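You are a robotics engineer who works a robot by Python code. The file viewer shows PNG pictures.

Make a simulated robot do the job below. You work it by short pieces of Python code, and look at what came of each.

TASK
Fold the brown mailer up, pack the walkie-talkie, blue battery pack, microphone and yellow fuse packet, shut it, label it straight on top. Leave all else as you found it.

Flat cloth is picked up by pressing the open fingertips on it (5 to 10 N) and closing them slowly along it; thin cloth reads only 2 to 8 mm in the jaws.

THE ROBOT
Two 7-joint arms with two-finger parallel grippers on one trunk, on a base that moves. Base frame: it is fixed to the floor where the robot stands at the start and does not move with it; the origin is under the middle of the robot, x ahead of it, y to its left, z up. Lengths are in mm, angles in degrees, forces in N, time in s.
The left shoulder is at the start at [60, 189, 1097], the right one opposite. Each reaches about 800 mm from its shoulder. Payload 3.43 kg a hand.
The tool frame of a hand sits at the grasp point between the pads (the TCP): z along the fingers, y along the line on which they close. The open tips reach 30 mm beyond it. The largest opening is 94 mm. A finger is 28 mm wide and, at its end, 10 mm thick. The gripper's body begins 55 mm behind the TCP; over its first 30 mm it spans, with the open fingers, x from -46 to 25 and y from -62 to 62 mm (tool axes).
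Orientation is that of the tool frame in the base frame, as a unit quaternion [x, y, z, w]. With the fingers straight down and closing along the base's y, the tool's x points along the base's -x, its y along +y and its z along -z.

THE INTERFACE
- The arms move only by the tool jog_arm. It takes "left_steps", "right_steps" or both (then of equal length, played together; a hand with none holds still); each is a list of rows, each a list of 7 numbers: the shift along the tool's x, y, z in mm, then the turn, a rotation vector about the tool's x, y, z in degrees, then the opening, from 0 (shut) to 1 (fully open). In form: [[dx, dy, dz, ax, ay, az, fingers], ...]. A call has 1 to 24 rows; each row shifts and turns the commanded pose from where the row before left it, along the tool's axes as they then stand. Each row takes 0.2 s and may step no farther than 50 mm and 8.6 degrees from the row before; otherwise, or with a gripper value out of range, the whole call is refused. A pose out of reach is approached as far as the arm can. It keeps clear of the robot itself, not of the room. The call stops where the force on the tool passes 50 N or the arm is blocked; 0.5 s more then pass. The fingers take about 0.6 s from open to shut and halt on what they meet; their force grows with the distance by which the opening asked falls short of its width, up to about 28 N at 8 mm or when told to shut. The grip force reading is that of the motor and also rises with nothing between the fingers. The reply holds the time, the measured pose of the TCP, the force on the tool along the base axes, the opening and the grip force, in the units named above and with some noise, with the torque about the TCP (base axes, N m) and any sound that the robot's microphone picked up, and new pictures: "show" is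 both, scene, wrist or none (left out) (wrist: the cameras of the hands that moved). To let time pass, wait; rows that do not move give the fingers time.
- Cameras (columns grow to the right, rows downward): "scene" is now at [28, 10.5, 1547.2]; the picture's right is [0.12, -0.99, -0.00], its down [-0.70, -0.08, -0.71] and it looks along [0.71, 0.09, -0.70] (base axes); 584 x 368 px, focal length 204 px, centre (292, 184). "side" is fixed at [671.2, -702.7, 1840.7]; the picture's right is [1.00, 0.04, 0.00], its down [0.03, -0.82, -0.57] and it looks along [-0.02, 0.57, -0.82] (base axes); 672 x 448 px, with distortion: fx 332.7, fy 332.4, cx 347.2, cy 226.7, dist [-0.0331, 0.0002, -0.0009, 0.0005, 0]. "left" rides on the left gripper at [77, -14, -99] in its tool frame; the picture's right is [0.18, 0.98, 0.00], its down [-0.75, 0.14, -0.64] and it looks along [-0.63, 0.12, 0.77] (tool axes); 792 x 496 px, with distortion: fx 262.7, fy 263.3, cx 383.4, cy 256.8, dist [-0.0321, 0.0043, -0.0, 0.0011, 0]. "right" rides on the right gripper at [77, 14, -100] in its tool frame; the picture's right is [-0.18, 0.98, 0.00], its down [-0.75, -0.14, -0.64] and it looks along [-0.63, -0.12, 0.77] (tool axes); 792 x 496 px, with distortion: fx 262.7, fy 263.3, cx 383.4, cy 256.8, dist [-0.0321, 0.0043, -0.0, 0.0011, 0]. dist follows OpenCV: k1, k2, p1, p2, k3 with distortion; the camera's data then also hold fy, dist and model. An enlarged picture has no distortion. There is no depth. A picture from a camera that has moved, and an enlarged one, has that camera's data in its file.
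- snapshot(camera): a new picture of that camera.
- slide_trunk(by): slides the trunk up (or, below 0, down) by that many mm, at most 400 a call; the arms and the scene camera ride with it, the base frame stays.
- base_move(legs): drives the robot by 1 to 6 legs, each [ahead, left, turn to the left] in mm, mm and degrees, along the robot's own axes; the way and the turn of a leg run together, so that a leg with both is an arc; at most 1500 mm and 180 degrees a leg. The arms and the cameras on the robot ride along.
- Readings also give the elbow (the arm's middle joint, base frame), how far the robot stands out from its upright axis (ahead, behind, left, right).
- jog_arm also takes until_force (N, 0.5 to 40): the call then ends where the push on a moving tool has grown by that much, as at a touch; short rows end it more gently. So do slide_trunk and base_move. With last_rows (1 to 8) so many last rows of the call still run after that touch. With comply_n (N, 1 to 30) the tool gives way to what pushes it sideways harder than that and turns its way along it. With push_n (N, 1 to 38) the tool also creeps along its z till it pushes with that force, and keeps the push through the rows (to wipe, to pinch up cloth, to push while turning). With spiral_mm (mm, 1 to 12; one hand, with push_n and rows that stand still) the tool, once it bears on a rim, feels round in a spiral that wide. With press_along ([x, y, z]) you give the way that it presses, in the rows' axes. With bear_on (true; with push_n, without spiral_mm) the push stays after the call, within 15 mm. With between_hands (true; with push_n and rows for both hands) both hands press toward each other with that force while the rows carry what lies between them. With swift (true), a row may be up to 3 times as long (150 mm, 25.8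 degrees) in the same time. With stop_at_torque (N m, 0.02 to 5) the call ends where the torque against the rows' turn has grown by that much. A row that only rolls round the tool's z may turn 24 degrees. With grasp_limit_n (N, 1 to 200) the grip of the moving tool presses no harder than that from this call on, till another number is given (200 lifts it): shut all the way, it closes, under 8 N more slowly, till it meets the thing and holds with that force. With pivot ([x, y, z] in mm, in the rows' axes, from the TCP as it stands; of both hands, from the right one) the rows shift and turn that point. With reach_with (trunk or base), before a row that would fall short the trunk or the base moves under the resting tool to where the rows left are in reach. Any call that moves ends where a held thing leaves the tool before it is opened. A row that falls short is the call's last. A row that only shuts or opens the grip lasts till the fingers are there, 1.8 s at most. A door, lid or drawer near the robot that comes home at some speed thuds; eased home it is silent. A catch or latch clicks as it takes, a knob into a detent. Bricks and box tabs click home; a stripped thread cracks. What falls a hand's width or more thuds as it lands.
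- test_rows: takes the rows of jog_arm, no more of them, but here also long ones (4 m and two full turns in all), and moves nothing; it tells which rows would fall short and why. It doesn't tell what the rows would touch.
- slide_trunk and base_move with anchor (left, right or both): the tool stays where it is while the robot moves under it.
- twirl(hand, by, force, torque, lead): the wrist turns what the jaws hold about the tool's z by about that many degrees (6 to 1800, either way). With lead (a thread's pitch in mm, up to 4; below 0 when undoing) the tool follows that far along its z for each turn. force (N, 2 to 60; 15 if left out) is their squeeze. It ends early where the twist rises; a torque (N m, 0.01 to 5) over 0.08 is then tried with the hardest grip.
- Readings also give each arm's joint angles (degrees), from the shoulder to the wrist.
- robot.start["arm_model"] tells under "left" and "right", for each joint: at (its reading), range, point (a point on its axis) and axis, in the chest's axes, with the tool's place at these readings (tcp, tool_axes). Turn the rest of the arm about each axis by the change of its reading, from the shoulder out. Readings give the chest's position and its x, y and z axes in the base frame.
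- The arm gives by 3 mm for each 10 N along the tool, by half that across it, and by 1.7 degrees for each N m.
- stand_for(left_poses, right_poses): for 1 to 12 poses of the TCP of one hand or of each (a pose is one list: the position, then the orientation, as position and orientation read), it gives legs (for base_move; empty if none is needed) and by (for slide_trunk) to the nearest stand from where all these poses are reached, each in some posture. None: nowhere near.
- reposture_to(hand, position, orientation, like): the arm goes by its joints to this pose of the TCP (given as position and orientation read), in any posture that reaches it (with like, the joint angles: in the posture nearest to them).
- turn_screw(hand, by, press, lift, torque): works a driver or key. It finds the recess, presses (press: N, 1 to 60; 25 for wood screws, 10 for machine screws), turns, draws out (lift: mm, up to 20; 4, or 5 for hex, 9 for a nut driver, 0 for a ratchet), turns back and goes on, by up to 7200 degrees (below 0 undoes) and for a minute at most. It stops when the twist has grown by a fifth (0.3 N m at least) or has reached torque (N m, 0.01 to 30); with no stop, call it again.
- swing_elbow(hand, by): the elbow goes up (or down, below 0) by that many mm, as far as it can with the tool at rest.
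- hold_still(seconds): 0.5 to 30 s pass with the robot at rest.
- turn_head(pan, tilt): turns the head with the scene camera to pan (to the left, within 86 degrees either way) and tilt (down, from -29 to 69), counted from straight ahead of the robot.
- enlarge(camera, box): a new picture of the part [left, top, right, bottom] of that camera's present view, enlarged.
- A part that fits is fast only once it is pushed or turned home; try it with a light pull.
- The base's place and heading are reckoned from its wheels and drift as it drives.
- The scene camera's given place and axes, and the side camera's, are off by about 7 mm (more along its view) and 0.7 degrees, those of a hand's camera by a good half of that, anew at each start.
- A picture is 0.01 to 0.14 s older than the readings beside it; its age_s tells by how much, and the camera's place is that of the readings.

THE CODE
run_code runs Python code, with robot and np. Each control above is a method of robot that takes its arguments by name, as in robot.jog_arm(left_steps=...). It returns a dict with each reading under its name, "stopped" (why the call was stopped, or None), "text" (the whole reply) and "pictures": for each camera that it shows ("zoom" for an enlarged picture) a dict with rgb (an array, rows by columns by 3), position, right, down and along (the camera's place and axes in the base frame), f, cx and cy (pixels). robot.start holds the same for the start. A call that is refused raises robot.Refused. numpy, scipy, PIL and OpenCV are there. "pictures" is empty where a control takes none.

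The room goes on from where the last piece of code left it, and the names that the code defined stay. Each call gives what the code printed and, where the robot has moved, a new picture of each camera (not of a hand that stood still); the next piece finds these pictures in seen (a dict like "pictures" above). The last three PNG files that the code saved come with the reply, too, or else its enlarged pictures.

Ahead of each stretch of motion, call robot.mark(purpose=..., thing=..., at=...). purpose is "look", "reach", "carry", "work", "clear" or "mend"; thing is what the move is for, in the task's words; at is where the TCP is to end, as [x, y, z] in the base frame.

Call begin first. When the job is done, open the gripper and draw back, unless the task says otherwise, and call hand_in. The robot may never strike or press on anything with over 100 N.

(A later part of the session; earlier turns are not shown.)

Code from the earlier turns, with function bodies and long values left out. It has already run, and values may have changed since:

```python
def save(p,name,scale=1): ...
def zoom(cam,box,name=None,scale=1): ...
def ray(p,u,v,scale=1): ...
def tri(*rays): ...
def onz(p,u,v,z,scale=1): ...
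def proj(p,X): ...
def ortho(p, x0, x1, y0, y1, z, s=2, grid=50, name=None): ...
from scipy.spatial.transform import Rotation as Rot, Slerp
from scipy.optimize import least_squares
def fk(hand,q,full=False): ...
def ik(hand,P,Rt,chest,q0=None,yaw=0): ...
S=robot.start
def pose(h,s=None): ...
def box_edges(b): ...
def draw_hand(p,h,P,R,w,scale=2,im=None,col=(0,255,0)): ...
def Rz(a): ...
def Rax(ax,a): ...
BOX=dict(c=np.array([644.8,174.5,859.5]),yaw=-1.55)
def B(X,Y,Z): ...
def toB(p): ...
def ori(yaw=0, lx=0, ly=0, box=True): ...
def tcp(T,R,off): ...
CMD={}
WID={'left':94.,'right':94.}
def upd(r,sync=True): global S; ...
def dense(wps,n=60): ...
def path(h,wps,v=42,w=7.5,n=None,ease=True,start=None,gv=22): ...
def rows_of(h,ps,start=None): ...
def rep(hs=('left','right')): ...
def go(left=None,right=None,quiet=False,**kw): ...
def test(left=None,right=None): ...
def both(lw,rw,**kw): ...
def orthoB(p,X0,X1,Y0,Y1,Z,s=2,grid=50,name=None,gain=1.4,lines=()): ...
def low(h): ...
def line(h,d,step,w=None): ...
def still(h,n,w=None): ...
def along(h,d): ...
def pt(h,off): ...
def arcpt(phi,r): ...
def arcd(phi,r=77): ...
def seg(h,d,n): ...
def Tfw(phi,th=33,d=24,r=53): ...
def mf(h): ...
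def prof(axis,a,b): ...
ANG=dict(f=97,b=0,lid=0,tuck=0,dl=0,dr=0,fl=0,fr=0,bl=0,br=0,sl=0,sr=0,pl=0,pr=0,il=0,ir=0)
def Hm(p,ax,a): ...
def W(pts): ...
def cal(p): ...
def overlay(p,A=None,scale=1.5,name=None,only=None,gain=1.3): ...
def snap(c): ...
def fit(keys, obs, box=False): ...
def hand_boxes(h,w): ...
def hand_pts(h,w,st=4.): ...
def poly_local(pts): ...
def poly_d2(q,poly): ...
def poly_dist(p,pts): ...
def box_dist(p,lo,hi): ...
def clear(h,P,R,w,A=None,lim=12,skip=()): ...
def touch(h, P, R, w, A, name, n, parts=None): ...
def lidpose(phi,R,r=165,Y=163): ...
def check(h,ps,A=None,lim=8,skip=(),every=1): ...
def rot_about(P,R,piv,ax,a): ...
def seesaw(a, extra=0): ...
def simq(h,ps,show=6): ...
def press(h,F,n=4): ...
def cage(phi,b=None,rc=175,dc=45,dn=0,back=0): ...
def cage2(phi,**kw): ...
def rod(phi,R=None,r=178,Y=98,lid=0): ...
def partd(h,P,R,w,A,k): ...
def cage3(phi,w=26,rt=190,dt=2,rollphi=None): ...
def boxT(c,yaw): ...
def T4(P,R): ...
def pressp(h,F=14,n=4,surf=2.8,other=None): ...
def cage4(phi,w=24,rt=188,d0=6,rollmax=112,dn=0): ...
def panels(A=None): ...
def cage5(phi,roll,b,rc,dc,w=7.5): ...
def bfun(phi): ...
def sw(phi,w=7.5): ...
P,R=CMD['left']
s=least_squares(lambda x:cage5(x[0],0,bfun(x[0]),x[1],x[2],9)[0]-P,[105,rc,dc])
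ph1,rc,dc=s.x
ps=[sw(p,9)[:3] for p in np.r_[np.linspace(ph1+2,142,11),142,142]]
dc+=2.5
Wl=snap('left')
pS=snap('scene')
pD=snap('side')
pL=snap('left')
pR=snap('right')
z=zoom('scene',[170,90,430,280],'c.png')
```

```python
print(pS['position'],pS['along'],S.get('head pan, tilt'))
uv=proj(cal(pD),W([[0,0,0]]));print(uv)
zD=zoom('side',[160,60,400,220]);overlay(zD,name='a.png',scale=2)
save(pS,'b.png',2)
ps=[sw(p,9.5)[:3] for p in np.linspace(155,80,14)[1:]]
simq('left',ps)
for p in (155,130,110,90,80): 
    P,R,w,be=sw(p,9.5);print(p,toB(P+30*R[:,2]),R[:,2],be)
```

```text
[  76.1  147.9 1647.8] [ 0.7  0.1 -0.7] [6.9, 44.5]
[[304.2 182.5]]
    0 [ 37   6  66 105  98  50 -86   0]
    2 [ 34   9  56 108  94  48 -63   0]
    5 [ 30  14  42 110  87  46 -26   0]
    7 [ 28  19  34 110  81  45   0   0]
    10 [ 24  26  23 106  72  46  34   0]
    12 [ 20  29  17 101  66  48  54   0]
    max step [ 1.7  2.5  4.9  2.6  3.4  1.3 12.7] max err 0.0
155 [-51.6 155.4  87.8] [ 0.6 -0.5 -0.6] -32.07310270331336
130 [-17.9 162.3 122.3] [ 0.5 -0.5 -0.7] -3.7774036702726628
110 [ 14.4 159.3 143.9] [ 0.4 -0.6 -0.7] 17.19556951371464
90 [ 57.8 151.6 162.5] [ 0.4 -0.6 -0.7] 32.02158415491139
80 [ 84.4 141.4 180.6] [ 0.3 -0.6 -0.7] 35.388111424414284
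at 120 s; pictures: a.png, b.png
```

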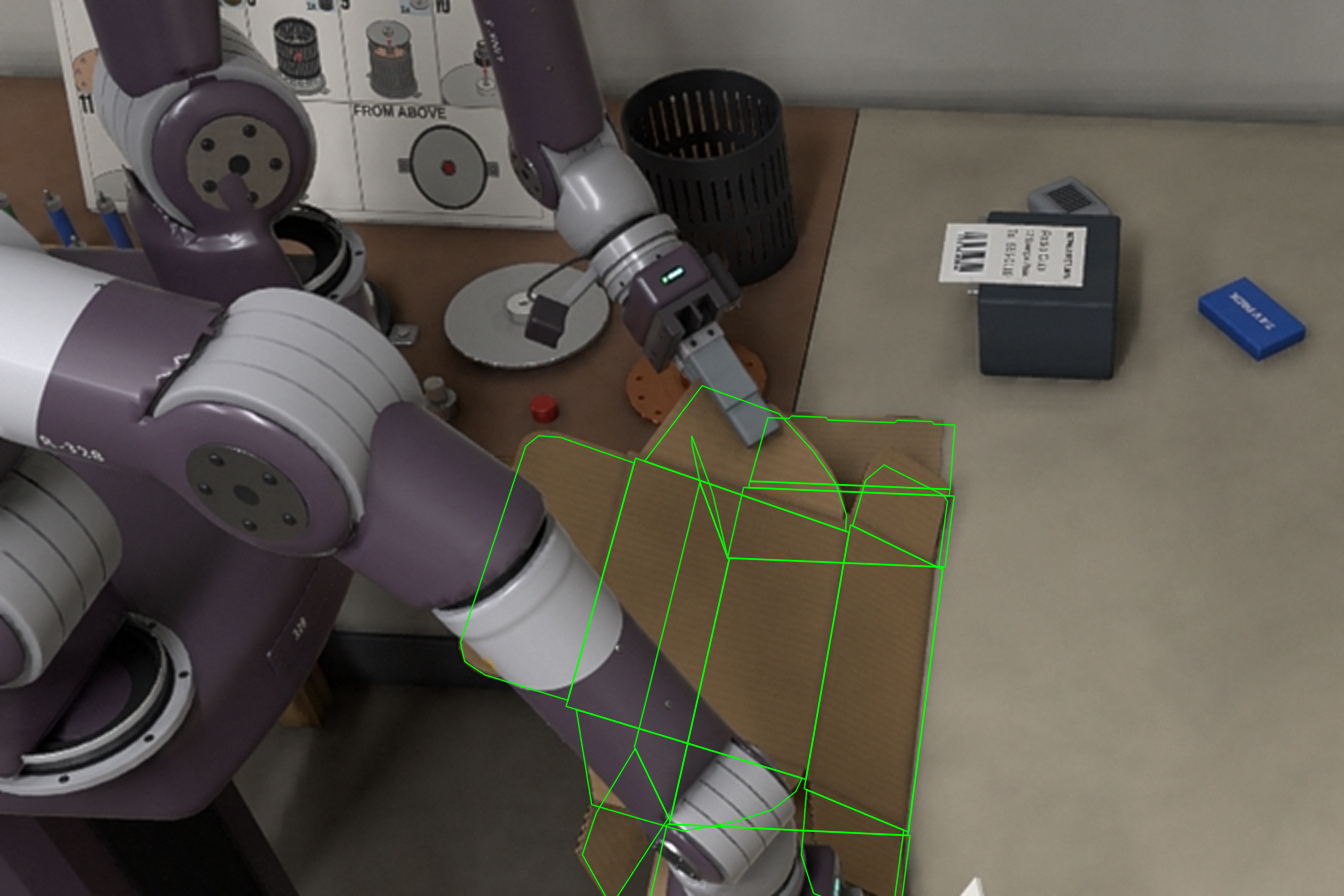

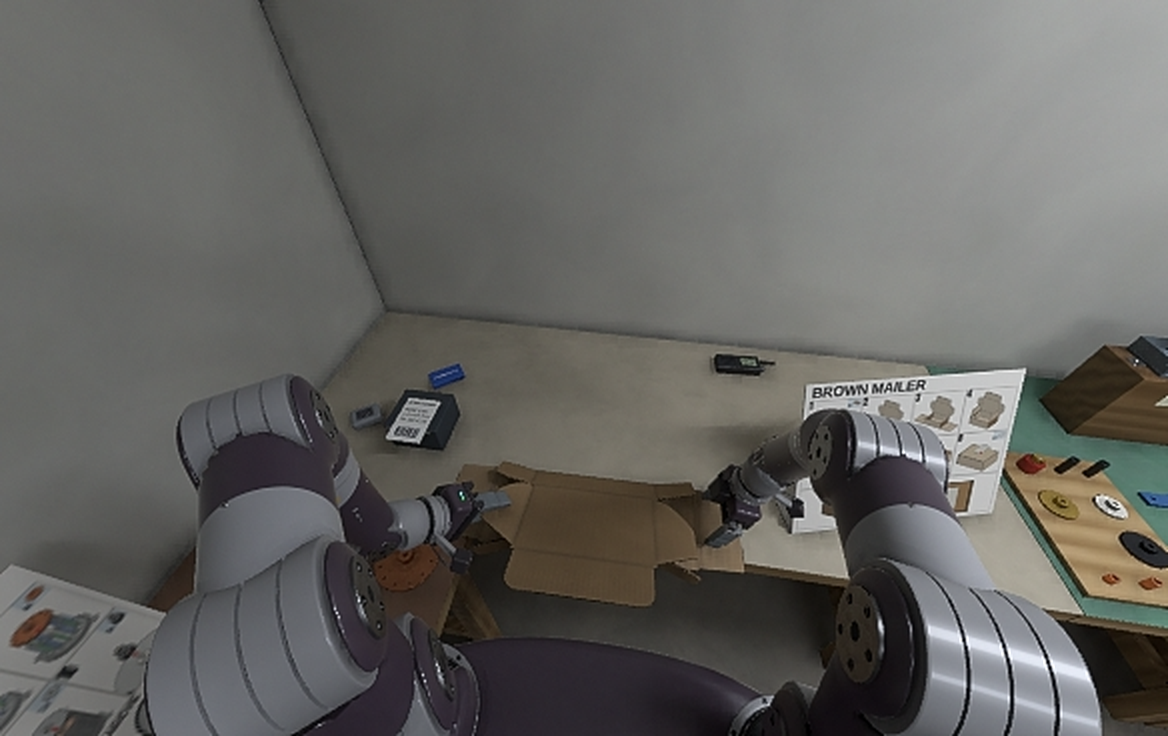

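```python
wps=[sw(p,np.interp(p,[78,110,150],[30,16,12]))[:3] for p in (145,130,115,100,90,82)]
ps=path('left',wps,w=8.2)
print(len(ps));simq('left',ps,3)
robot.mark(purpose='work',thing='brown mailer: back wall',at=[float(x) for x in ps[-1][0]])
r=go(left=ps,quiet=True);rep()
```

```text
14
    0 [ 37   5  68 104  98  50 -92   0]
    6 [ 31  14  44 110  89  46 -32   0]
    13 [ 21  27  19 104  68  47  50   0]
    max step [ 1.9  2.5  4.2  2.1  3.5  1.1 13.2] max err 0.0
left tcp [ 531.6  333.  1060.4] tipsB [ 71.6 139.3 178.9] err [0.5 1.3 0.7] [-0.   0.2 -0.2] F [1.1, 0.7, 0.5] T [0.03, 0.0, 0.0] w 28.4 g 0.1 q [ 20  28  18 104  68  48  50]
right tcp [473.8 -62.  895.5] tipsB [  11.7 -231.     6.7] err [0.  0.  3.4] [0. 0. 0.] F [-0.9, -0.9, 7.8] T [-0.05, 0.06, 0.02] w 83.5 g 0.0 q [  10   20   68   65   28   33 -123]
t 123.1 stopped: None {"left joints allow a turn about the tool's z of": [230.0, -120.0], 'stops so far': '2, the hardest at 67 N'}
at 123 s; pictures: scene, left, side
```

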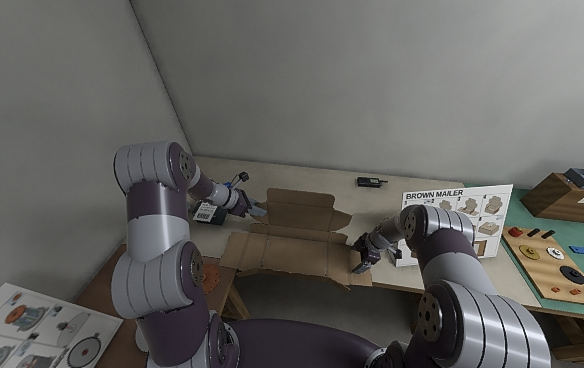

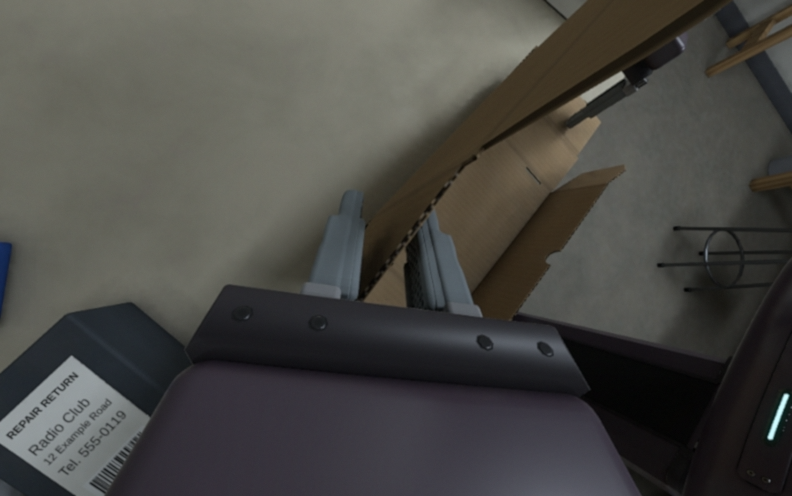

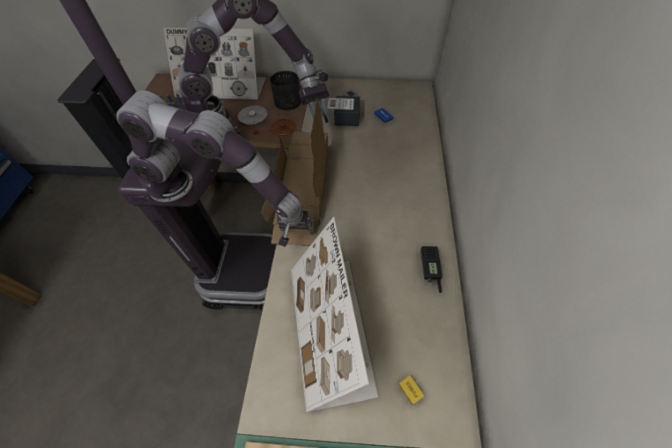

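```python
ANG.update(b=83,lid=0,dl=10,bl=-10,br=-10)
zD=zoom('side',[225,80,405,260]);overlay(zD,name='a.png',scale=2)
zS=zoom('scene',[215,170,385,300]);overlay(zS,name='b.png',scale=2)
save(zS,'c.png',2)
print(zD['rgb'].shape,zS['rgb'].shape)
```

```text
(448, 672, 3) (368, 584, 3)
at 123 s; pictures: a.png, b.png, c.png
```

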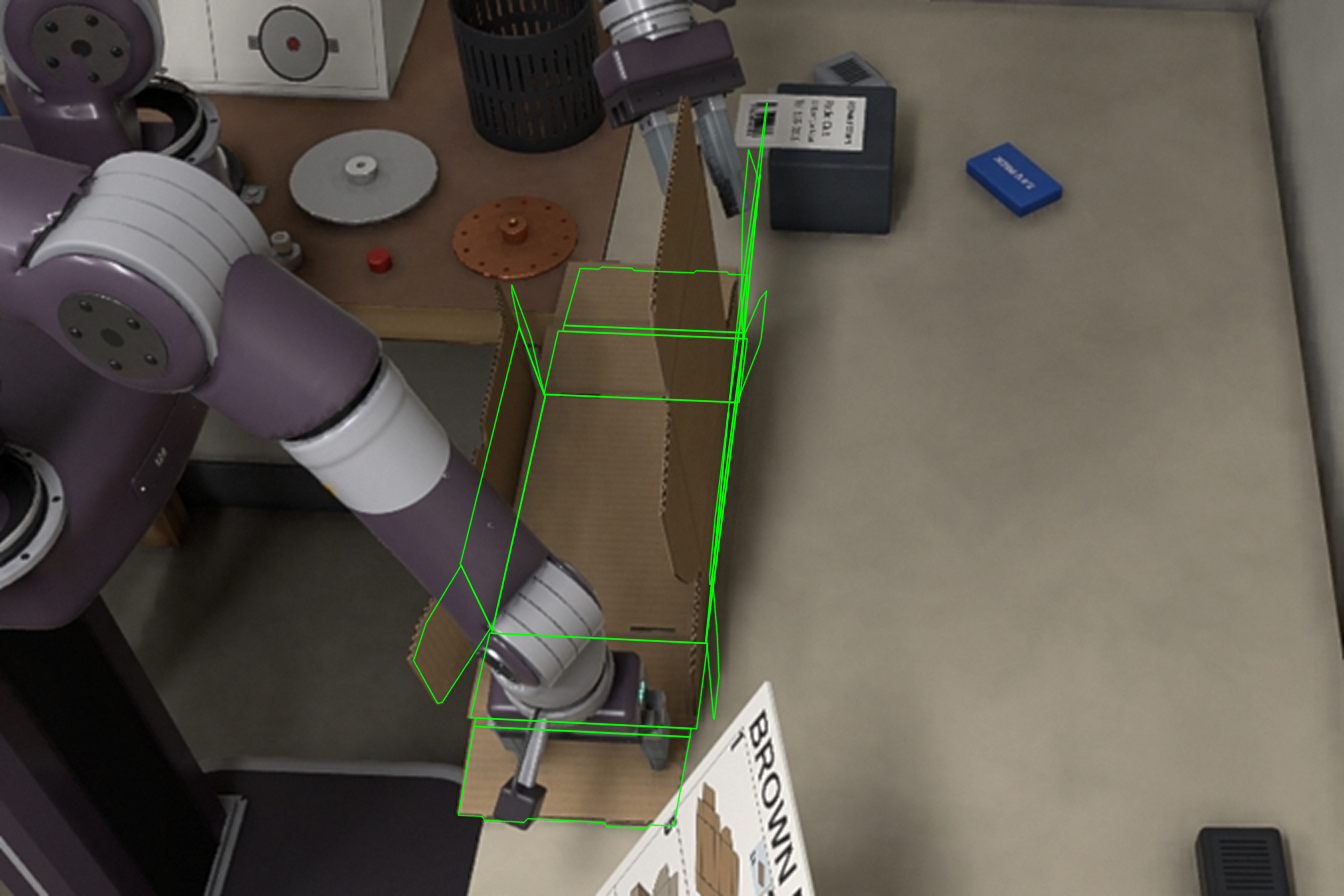

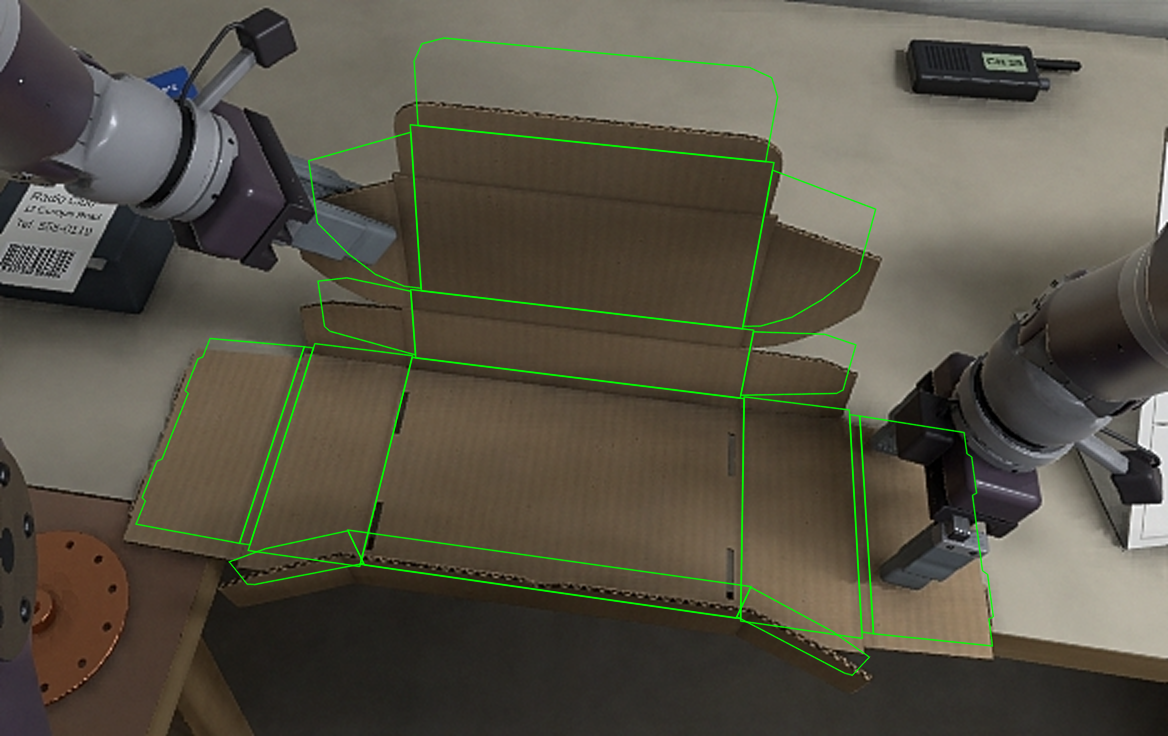

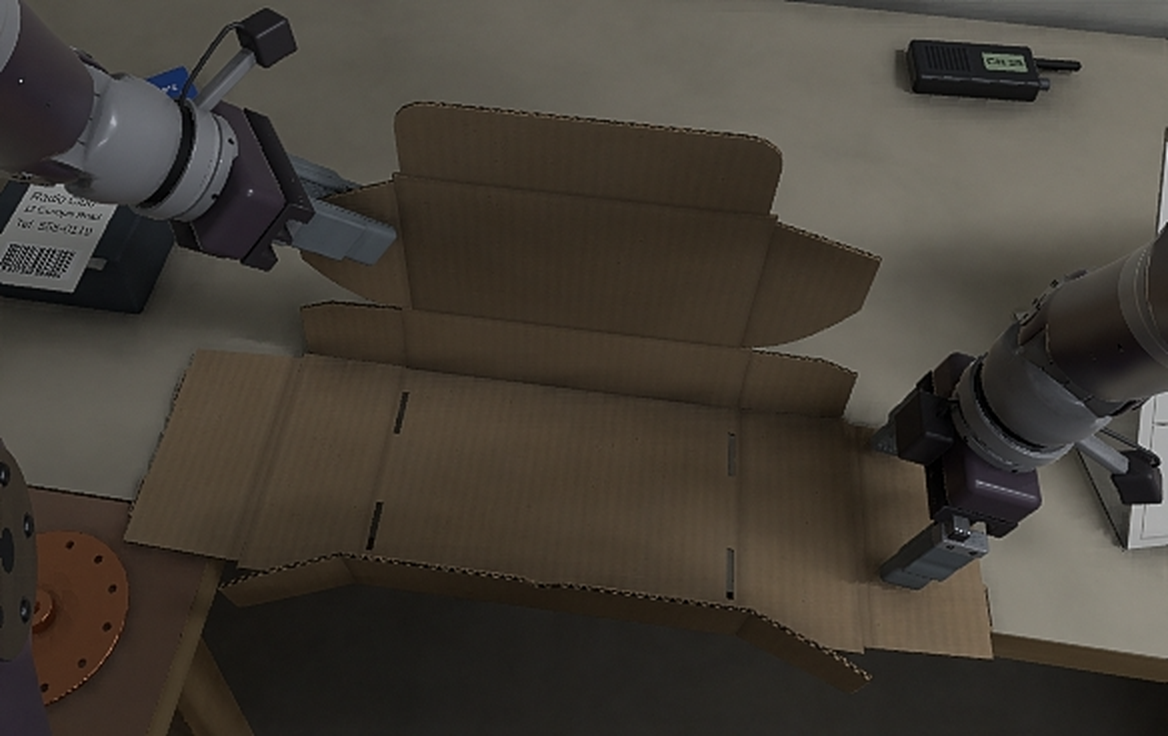

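```python
obsS=[(zS,2,n,i,uv) for n,i,uv in [('il',2,(193,351)),('il',11,(125,541)),('sl',3,(239,566)),('ir',11,(992,658)),('sr',3,(864,653)),('b',2,(402,308)),('b',3,(753,348)),('b',1,(405,367)),('b',0,(741,408)),('lid',2,(393,174)),('lid',3,(778,215)),('dr',5,(881,258)),('dr',4,(863,309)),('br',3,(857,373)),('br',5,(843,417)),('bl',3,(300,308)),('bl',5,(304,353)),('f',2,(342,553)),('f',3,(750,607)),('fr',3,(872,678)),('fl',3,(219,588))]]
a,nb=fit(['b','lid','dr','br','bl','f','fr','fl'],obsS,box=True);print(nb)
ANG.update(a)
pL=snap('left');pR=snap('right')
overlay(pL,name='a.png');overlay(pR,name='b.png');overlay(zD,name='c.png',scale=2)
```

```text
{'b': np.float64(87.1), 'lid': np.float64(6.1), 'dr': np.float64(3.0), 'br': np.float64(-0.6), 'bl': np.float64(-0.6), 'f': np.float64(80.2), 'fr': np.float64(-19.4), 'fl': np.float64(-19.4)} [-10.7   1.6   0.5] res [ 7.2  0.8  1.8  0.7  1.5  1.4  0.5  0.6 -1.8 -0.6  0.2 -0.  -2.  -0.6  3.6  2.6 -3.3  0.6 -1.4  0.6 -4.4 -0.9 -2.9  0.6 -3.4 -0.5 -0.2  0.6 -5.3 -0.1  1.8
  2.  10.6  2.3 -1.2  0.  -0.4  0.4 -2.  -0.6  1.5 -0.1]
{'c': array([456.3, 178.6, 859.8]), 'yaw': np.float64(-0.7255214598414111)}
at 123 s; pictures: a.png, b.png, c.png
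```

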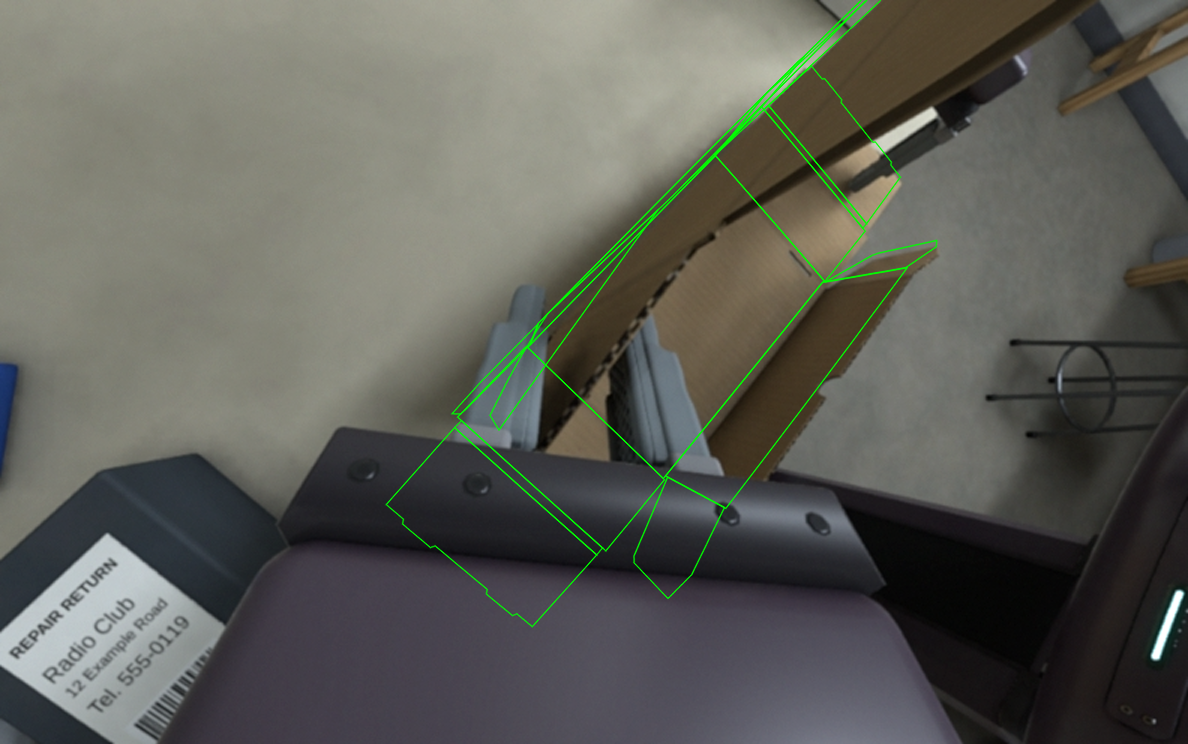

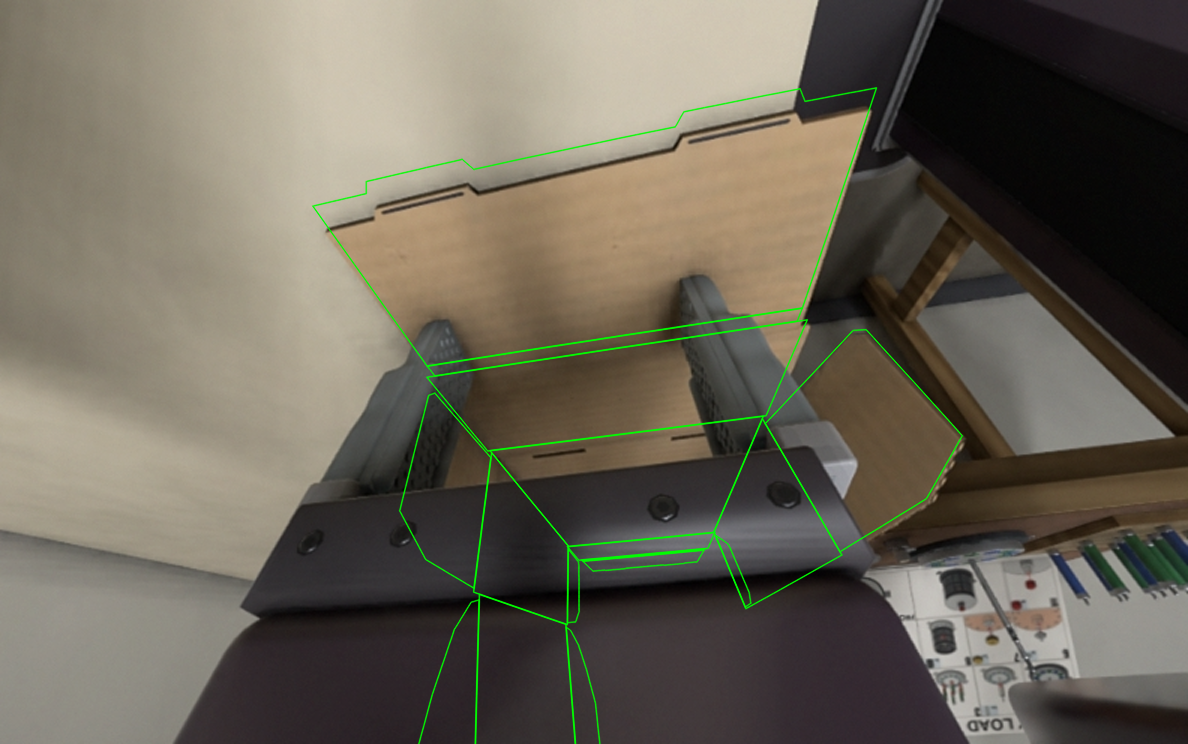

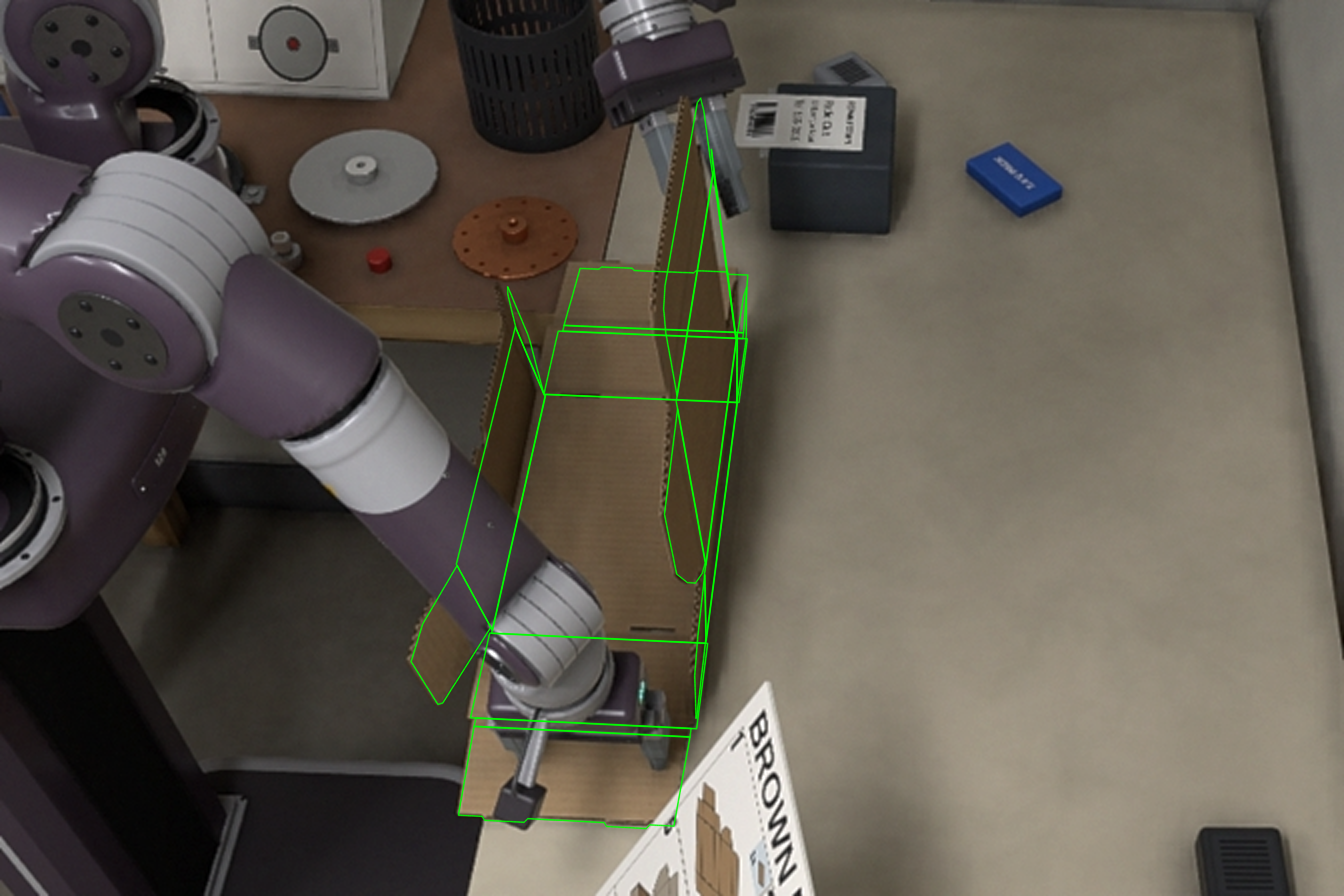

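```python
SC=np.zeros(6)
def scal(p,x):
    M=np.stack([p['right'],p['down'],p['along']],1);p=dict(p);p['position']=np.array(p['position'])+M@x[:3]
    M2=M@Rot.from_rotvec(np.radians(x[3:])).as_matrix();p['right'],p['down'],p['along']=M2.T;return p
def fit2(keys,obsS,obsO,cam=False,box=True):
    keep=dict(BOX);nk=len(keys)
    def f(x):
        if box: BOX['c']=keep['c']+[x[nk],x[nk+1],0];BOX['yaw']=keep['yaw']+x[nk+2]
        P=panels(dict(zip(keys,x)));r=[];sc=x[nk+3:] if cam else SC
        for p,s,n,i,uv in obsS:
            p=scal(p,sc);w=W(P[n][i]);r+=list((proj(p,w)[0]-np.array(uv)/s)*np.linalg.norm(w-p['position'])/p['f'])
        for p,s,n,i,uv in obsO:
            p=cal(p);w=W(P[n][i]);r+=list((proj(p,w)[0]-np.array(uv)/s)*np.linalg.norm(w-p['position'])/p['f'])
        if cam: r+=list(sc/np.array([5,5,9,.5,.5,.5])*1.0)
        return r
    s=least_squares(f,[ANG[k] for k in keys]+[0,0,0]+([0]*6 if cam else []));f(s.x);new=dict(BOX);BOX.update(keep)
    print({k:round(float(v),1) for k,v in zip(keys,s.x)},s.x[nk:],'res',np.array(s.fun));return dict(zip(keys,s.x)),new,s.x[nk+3:]
obsO=[(pR,1.5,'ir',2,(327,231)),(pR,1.5,'ir',11,(869,108)),(pR,1.5,'sr',3,(807,324)),(zD,2,'il',11,(568,262)),(zD,2,'ir',11,(460,813)),(zD,2,'tuck',4,(684,98)),(zD,2,'fr',3,(408,658)),(zD,2,'fl',3,(497,288)),(pL,1.5,'f',3,(911,277)),(pL,1.5,'fr',3,(938,256)),(pL,1.5,'ir',11,(903,181))]
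a,nb,sc=fit2(['b','lid','dr','br','bl','f','fr','fl'],obsS,obsO,cam=True);print(nb)
```

```text
{'b': 88.7, 'lid': 4.7, 'dr': 3.3, 'br': 0.2, 'bl': -0.0, 'f': 79.0, 'fr': -22.4, 'fl': -19.3} [ -6.1   5.7   0.9 -13.9   1.9   9.3   0.1   0.5  -0.6] res [ 2.9 -1.6 -2.3 -0.1 -0.9  0.7  2.2 -1.1 -0.1 -1.9 -1.  -0.9 -0.8 -0.9  1.8  0.4 -3.2 -1.2 -0.5 -1.1 -0.9 -1.6  0.7  0.5 -0.8 -0.5  1.   1.1 -4.9 -0.8 -1.
  1.3  7.5  0.7 -1.5  0.7  2.3  1.  -0.6  4.5 -0.3  0.6  2.1 -2.1  2.2 -0.7  1.9  0.7  0.5  2.3 -2.2 -2.7 -1.3 -1.7 -4.8 -1.3 -0.7 -3.9 -2.9 -1.4 -1.3 -6.9
 -6.2 -1.  -2.8  0.4  1.   0.2  1.1 -1.1]
{'c': array([460.9, 182.7, 859.8]), 'yaw': np.float64(-0.2858560577966709)}
at 123 s; pictures: none, as the robot has not moved
```

```python
SC=sc;ANG.update(a);BOX.update(c=np.array([461.5,184,859.8]),yaw=-0.3);ANG.update(dl=-3,fr=-20)
def unori(R):
    s=least_squares(lambda x:Rot.from_matrix(ori(*x).T@R).as_rotvec(),[0,0,0]);
    best=min((least_squares(lambda x:Rot.from_matrix(ori(*x).T@R).as_rotvec(),[y,0,0]) for y in(-120,0,120)),key=lambda s:(round(s.cost,6),abs(s.x[1])+abs(s.x[2])));return best.x
print(unori(pose('left')[1]),unori(pose('right')[1]))
def earframe(nm,a,A=None):
    p=panels({**(A or {}),nm:a})[nm];o=p[0];u=p[1]-p[0];u/=np.linalg.norm(u);d=p[5]-p[0];d/=np.linalg.norm(d)
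    p2=panels({**(A or {}),nm:a+1})[nm];n=np.cross(u,d);n*=np.sign(n@(p2[5]-p[5]))
    return o-3.5*u,u,d,n
def earpose(nm,a,R,r=58,h=19,gap=0,A=None,w=0):
    o,u,d,n=earframe(nm,a,A);Rb=Rz(-BOX['yaw'])@R
    sup=max((Rb@np.array([x,y,0]))@n for x in(-14,14) for y in(-10,10))
    T=o+r*d+h*u-n*(sup+1.4+gap)
    return tcp(B(*T),R,(0,0,30)),R,w
q0=np.array(S['left_joint angles'],float);ch=np.array(S['chest position'])
for yaw in(-150,-120,-90,-45,0):
  print('yaw',yaw)
  for a_,lx,ly in[(0,5,30),(30,0,32),(60,-10,32),(90,-18,28),(130,-22,20),(150,-22,18)]:
    P,R,w=earpose('bl',a_,ori(yaw,lx,ly));q,e=ik('left',P,R,ch,q0,yaw=-0.3)
    print('  ',a_,q.round().astype(int),round(e,1),clear('left',P,R,0,{'bl':a_},lim=15,skip=('bl','base','sl','pl','il')))
```

```text
[119.2 -19.5  40. ] [ 89.3  -0.1 -15. ]
yaw -150
   0 [ 19  74 -12  83  33  54 166] 5.6 {'table': (11.4, 'tip-')}
   30 [ 22  60   9  85  41  48 155] 0.0 {'table': (12.3, 'tip-')}
   60 [ 23  52  13 101  65  37 128] 0.0 {'table': (13.9, 'tip-')}
   90 [ 19  43  23 110  99  32  97] 0.0 {}
   130 [  6  35  34 109 130  28  78] 0.0 {'table': (14.8, 'tip-')}
   150 [  2  34  34 107 135  25  77] 0.0 {'table': (14.5, 'tip-'), 'dl': (6.6, 'cam')}
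yaw -120
   0 [ 22  71 -12  97  50  44 171] 47.9 {'table': (11.4, 'tip-'), 'disp': (13.1, 'cam')}
   30 [ 23  69 -12 102  51  44 171] 21.4 {'table': (11.4, 'tip-'), 'disp': (7.6, 'cam')}
   60 [ 23  53  11 102  66  37 158] 0.0 {'table': (11.9, 'tip-')}
   90 [ 19  46  18 113 100  32 126] 0.0 {'table': (13.0, 'tip-')}
   130 [  7  38  28 114 132  29 105] 0.0 {'table': (15.0, 'tip-')}
   150 [  2  38  27 111 137  26 106] 0.0 {}
yaw -90
   0 [ 21  67 -12 112  79  31 171] 83.5 {'table': (12.2, 'tip+')}
   30 [ 24  66 -12 115  77  34 171] 59.7 {'table': (13.1, 'tip+'), 'disp': (10.9, 'cam')}
   60 [ 24  65 -12 120  80  35 171] 17.3 {'table': (12.3, 'tip-')}
   90 [ 19  48  15 115 101  32 155] 0.0 {'table': (12.2, 'tip-')}
   130 [  7  41  23 117 133  30 133] 0.0 {'table': (13.2, 'tip-')}
   150 [  2  41  23 115 138  27 133] 0.0 {'table': (13.3, 'tip-')}
yaw -45
   0 [ 19  74 -12  83  33  54 -89] 5.5 {'table': (11.5, 'tip+'), 'dl': (12.0, 'body')}
   30 [ 22  51  26  73  40  50 -98] 0.0 {'table': (11.6, 'tip+')}
   60 [  23   30   56   71   56   42 -114] 0.0 {'table': (11.8, 'tip+')}
   90 [  19    7   88   60   66   35 -119] 0.0 {'table': (12.8, 'tip+')}
   130 [   7   -3   94   64   81   21 -124] 0.0 {'table': (14.5, 'tip-'), 'fl': (11.1, 'cam')}
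   150 [   2   -2   94   61   77   18 -117] 0.0 {'table': (14.2, 'tip-')}
yaw 0
   0 [ 19  74 -12  84  33  54 -44] 4.6 {'table': (13.8, 'tip+'), 'dl': (12.5, 'body')}
   30 [ 22  54  21  75  40  50 -54] 0.0 {}
   60 [ 23  36  45  78  58  40 -72] 0.0 {'table': (13.8, 'tip+')}
   90 [ 19  12  78  69  72  33 -81] 0.0 {'table': (13.0, 'tip+')}
   130 [  7  -3  94  64  81  21 -79] 0.0 {'table': (13.1, 'tip+'), 'f': (14.1, 'cam')}
   150 [  2  -2  94  61  78  18 -72] 0.0 {'table': (13.1, 'tip+'), 'f': (12.1, 'cam')}
at 123 s; pictures: none, as the robot has not moved
```

```python
for yaw in(140,160,180):
  print('yaw',yaw)
  for a_,lx,ly in[(0,-2,28),(30,-4,30),(60,-10,32),(90,-18,30),(130,-22,24),(150,-22,22)]:
    P,R,w=earpose('bl',a_,ori(yaw,lx,ly),h=18);q,e=ik('left',P,R,ch,q0,yaw=-0.3)
    print('  ',a_,q.round().astype(int),round(e,1),clear('left',P,R,0,{'bl':a_},lim=15,skip=('bl','sl','pl','il')))
for yaw in(90,120,150,180):
  print('front yaw',yaw)
  for a_,lx,ly in[(-20,-22,15),(20,-20,18),(60,-15,22),(90,-12,25),(130,-8,28),(150,-8,28)]:
    P,R,w=earpose('fl',a_,ori(yaw,lx,ly),h=18);q,e=ik('left',P,R,ch,q0,yaw=-0.3)
    print('  ',a_,q.round().astype(int),round(e,1),clear('left',P,R,0,{'fl':a_,'bl':88},lim=15,skip=('fl',)))
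```

```text
yaw 140
   0 [19 60 10 78 39 47 91] 0.0 {'table': (10.8, 'tip-'), 'dl': (4.5, 'body')}
   30 [22 55 14 87 46 43 80] 0.0 {'table': (11.0, 'tip-')}
   60 [23 48 21 97 65 37 59] 0.0 {'table': (10.8, 'tip-'), 'dl': (-1.1, 'cam')}
   90 [ 20  37  36 100  92  34  34] 0.0 {'table': (11.1, 'tip-'), 'dl': (3.9, 'cam')}
   130 [ 10  25  52  96 115  29  22] 0.0 {'base': (9.6, 'tip-'), 'table': (12.2, 'tip-'), 'lid': (8.6, 'cam'), 'dl': (6.7, 'cam')}
   150 [  5  24  54  93 118  25  24] 0.0 {'base': (9.8, 'tip-'), 'table': (12.4, 'tip-'), 'lid': (-1.3, 'cam'), 'dl': (6.1, 'cam')}
yaw 160
   0 [ 19  61   9  79  39  46 110] 0.0 {'table': (11.8, 'tip-'), 'dl': (10.0, 'body')}
   30 [ 22  56  12  87  46  43 100] 0.0 {'table': (11.8, 'tip-')}
   60 [23 49 18 98 65 37 79] 0.0 {'table': (11.2, 'tip-')}
   90 [ 20  39  32 103  95  34  52] 0.0 {'table': (10.8, 'tip-'), 'dl': (4.9, 'cam')}
   130 [ 10  29  45 101 119  30  37] 0.0 {'base': (8.8, 'tip-'), 'table': (11.4, 'tip-'), 'lid': (13.6, 'cam'), 'dl': (2.9, 'cam')}
   150 [  5  29  46  99 122  26  39] 0.0 {'base': (8.9, 'tip-'), 'table': (11.5, 'tip-'), 'lid': (-1.3, 'cam'), 'dl': (-1.3, 'cam')}
yaw 180
   0 [ 19  61   8  80  39  46 130] 0.0 {'table': (13.7, 'tip-'), 'dl': (9.0, 'body')}
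   30 [ 22  56  11  88  46  43 120] 0.0 {'table': (13.7, 'tip-'), 'dl': (13.8, 'body')}
   60 [23 51 16 99 65 37 99] 0.0 {'table': (12.8, 'tip-')}
   90 [ 20  41  28 106  96  34  70] 0.0 {'table': (11.8, 'tip-')}
   130 [ 10  33  39 105 121  31  55] 0.0 {'base': (9.0, 'tip-'), 'table': (11.6, 'tip-'), 'dl': (6.8, 'cam')}
   150 [  5  32  39 103 125  28  55] 0.0 {'base': (9.0, 'tip-'), 'table': (11.6, 'tip-'), 'dl': (-1.4, 'cam')}
front yaw 90
   -20 [ 32 -16  94  98 107  25 -45] 0.0 {}
   20 [ 31  -8  88  90  87  25 -22] 0.0 {'sl': (11.2, 'tip+'), 'pl': (14.9, 'tip+')}
   60 [ 25  11  65  94  81  26 -11] 0.0 {}
   90 [20 19 55 97 79 28 -4] 0.0 {}
   130 [14 23 49 99 78 30  2] 0.0 {}
   150 [11 19 55 99 83 29  0] 0.0 {'f': (13.0, 'body')}
front yaw 120
   -20 [ 32 -16  94  98 107  25 -15] 0.0 {}
   20 [31 -1 79 96 97 25 -3] 0.0 {'sl': (11.6, 'tip-'), 'pl': (12.8, 'tip-')}
   60 [ 25  17  56 101  88  26  12] 0.0 {}
   90 [ 20  25  45 103  84  28  20] 0.0 {}
   130 [ 13  28  42 105  84  29  26] 0.0 {}
   150 [ 11  24  47 105  89  29  23] 0.0 {'f': (14.8, 'body')}
front yaw 150
   -20 [ 32  -6  84 104 119  27   1] 0.0 {}
   20 [ 31   8  68 103 107  26  15] 0.0 {'sl': (10.7, 'tip-'), 'pl': (14.3, 'tip-')}
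   60 [ 25  24  46 107  95  26  34] 0.0 {}
   90 [ 20  30  37 109  89  27  45] 0.0 {}
   130 [ 14  33  33 111  87  29  52] 0.0 {}
   150 [ 11  31  37 111  93  29  49] 0.0 {}
front yaw 180
   -20 [ 32  11  66 115 133  33  15] 0.0 {}
   20 [ 31  17  56 111 117  28  34] 0.0 {'sl': (12.6, 'tip-')}
   60 [ 25  29  37 113 100  26  58] 0.0 {}
   90 [ 19  34  29 114  94  27  70] 0.0 {}
   130 [ 14  38  26 115  89  29  79] 0.0 {}
   150 [ 11  35  29 116  96  29  75] 0.0 {}
at 123 s; pictures: none, as the robot has not moved
```

```python
def blR(a): return ori(np.interp(a,[0,60,150],[170,185,222]),np.interp(a,[0,30,60,90,130],[-2,-4,-10,-18,-22]),np.interp(a,[0,60,90,130,150],[30,32,30,24,22]))
def blp(a,gap=0): return earpose('bl',a,blR(a),r=58,h=18,gap=gap)
P0,R0_=CMD['left']
w1=(P0-60*R0_[:,2]+[0,38,-25],ori(128,-17,38),26)
Rm=ori(150,-8,33);w2=(tcp(B(98,228,120),Rm,(0,0,30)),Rm,6)
Rm=blR(0);w3=(tcp(B(110,196,50),Rm,(0,0,30)),Rm,0)
lw=[w1,w2,w3,blp(0,10)]
RH=ori(90,0,-20)
rw=[(tcp(B(8,-205,32),ori(90,0,-16),(0,0,30)),ori(90,0,-16),80),(tcp(B(0,-40,36),RH,(0,0,30)),RH,66),(tcp(B(0,-8,12),RH,(0,0,30)),RH,66)]
bb=both(lw,rw,v=36)
check('left',bb['left'],lim=14);check('right',bb['right'],lim=14);simq('left',bb['left'],5);simq('right',bb['right'],5)
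for p in bb['left'][:6]: print(toB(p[0]+30*p[1][:,2]),p[2],clear('left',*p,lim=14))
sweep=[blp(a) for a in range(0,151,10)];check('left',sweep,[{'bl':a} for a in range(0,151,10)],lim=14,skip=('bl',))
```

```text
left 11 rows; near: {'lid': (9.8, 'tip+', 0), 'dl': (-1.4, 'tip-', 0), 'bl': (6.7, 'fin+', 10), 'table': (12.1, 'tip-', 10)}
right 11 rows; near: {'pr': (11.2, 'tip+', 0), 'ir': (3.7, 'tip-', 0), 'table': (6.3, 'tip-', 0), 'base': (4.4, 'tip+', 10)}
    0 [ 22  28  17 104  66  48  52   0]
    2 [ 30  31  10 104  54  54  63   0]
    5 [ 28  57 -12  98  43  54  92   1]
    8 [ 21  68 -12  88  38  52 120   0]
    10 [ 20  72 -11  86  40  49 120   0]
    max step [ 4.3 14.9 19.2  5.4  5.9  3.2 10.3] max err 0.8
    0 [   8   19   68   65   29   33 -123    0]
    2 [   3   14   68   69   31   33 -120    0]
    5 [  -9   14   68   69   37   31 -114    0]
    8 [ -19   18   67   66   41   29 -107    0]
    10 [ -23   23   66   62   43   28 -105    0]
    max step [3.8 3.4 0.7 2.4 2.2 1.1 2.4] max err 0.0
[ 75.2 142.9 181.3] 27.857625000018096 {'lid': (9.8, 'tip+'), 'dl': (-1.4, 'tip-')}
[ 67.6 169.  187.3] 27.072875000054285 {'dl': (-1.2, 'tip-')}
[ 58.  201.5 194.9] 26.091937500099526 {}
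[ 68.7 211.2 174.3] 20.39743586139396 {'dl': (13.3, 'tip+')}
[ 81.4 218.5 150.9] 14.215472688890756 {'dl': (12.2, 'tip+')}
[ 93.9 225.7 127.6] 8.03350951638756 {}
left 16 rows; near: {'sl': (10.0, 'tip-', 1), 'table': (12.3, 'tip-', 0), 'base': (11.3, 'tip-', 10)}
at 123 s; pictures: none, as the robot has not moved
```

```python
w1=(P0+[-10,72,2],ori(128,-15,36),26)
Rm=ori(150,-8,31);w2=(tcp(B(98,228,120),Rm,(0,0,30)),Rm,6)
bb=both([w1,w2,w3,blp(0,10)],rw,v=34)
check('left',bb['left'][2:],lim=12)
robot.mark(purpose='reach',thing='brown mailer: back left ear',at=[float(x) for x in bb['left'][-1][0]])
r=go(**bb,quiet=True)
r=pressp('right',14,n=3);rep()
pL=snap('left');overlay(pL,name='a.png')
zS=zoom('scene',[215,170,385,300]);overlay(scal(zS,SC),name='b.png',scale=2)
zD=zoom('side',[225,80,405,260]);overlay(zD,name='c.png',scale=2)
```

```text
left 9 rows; near: {'dl': (8.1, 'tip+', 1), 'bl': (6.7, 'fin+', 8)}
right tcp [462.4 165.4 895.9] tipsB [ 1.1 -8.3  7.9] err [ 1.  -0.3  5.8] [ 0.1 -0.2 -0.1] F [-2.9, -0.4, 16.5] T [-0.04, 0.17, 0.0] w 66.3 g 0.2 q [ -22   23   66   61   44   28 -106]
t 127.8 stopped: None {"right joints allow a turn about the tool's z of": [310.0, -80.0], 'stops so far': '2, the hardest at 67 N'}
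left tcp [569.3 382.9 901.9] tipsB [107.8 184.6  16.1] err [-1.1  0.8 -2.6] [ 0.2  0.  -0.1] F [0.3, -0.1, 0.4] T [0.01, 0.01, -0.01] w 0.1 g 21.4 q [ 19  63   8  75  39  49 121]
right tcp [462.4 165.4 895.9] tipsB [ 1.1 -8.3  7.9] err [ 1.  -0.3  5.8] [ 0.1 -0.2 -0.1] F [-2.9, -0.4, 16.5] T [-0.04, 0.17, 0.0] w 66.3 g 0.2 q [ -22   23   66   61   44   28 -106]
t 127.8 stopped: None {"right joints allow a turn about the tool's z of": [310.0, -80.0], 'stops so far': '2, the hardest at 67 N'}
at 128 s; pictures: scene, right, left, side, a.png, b.png, c.png
```

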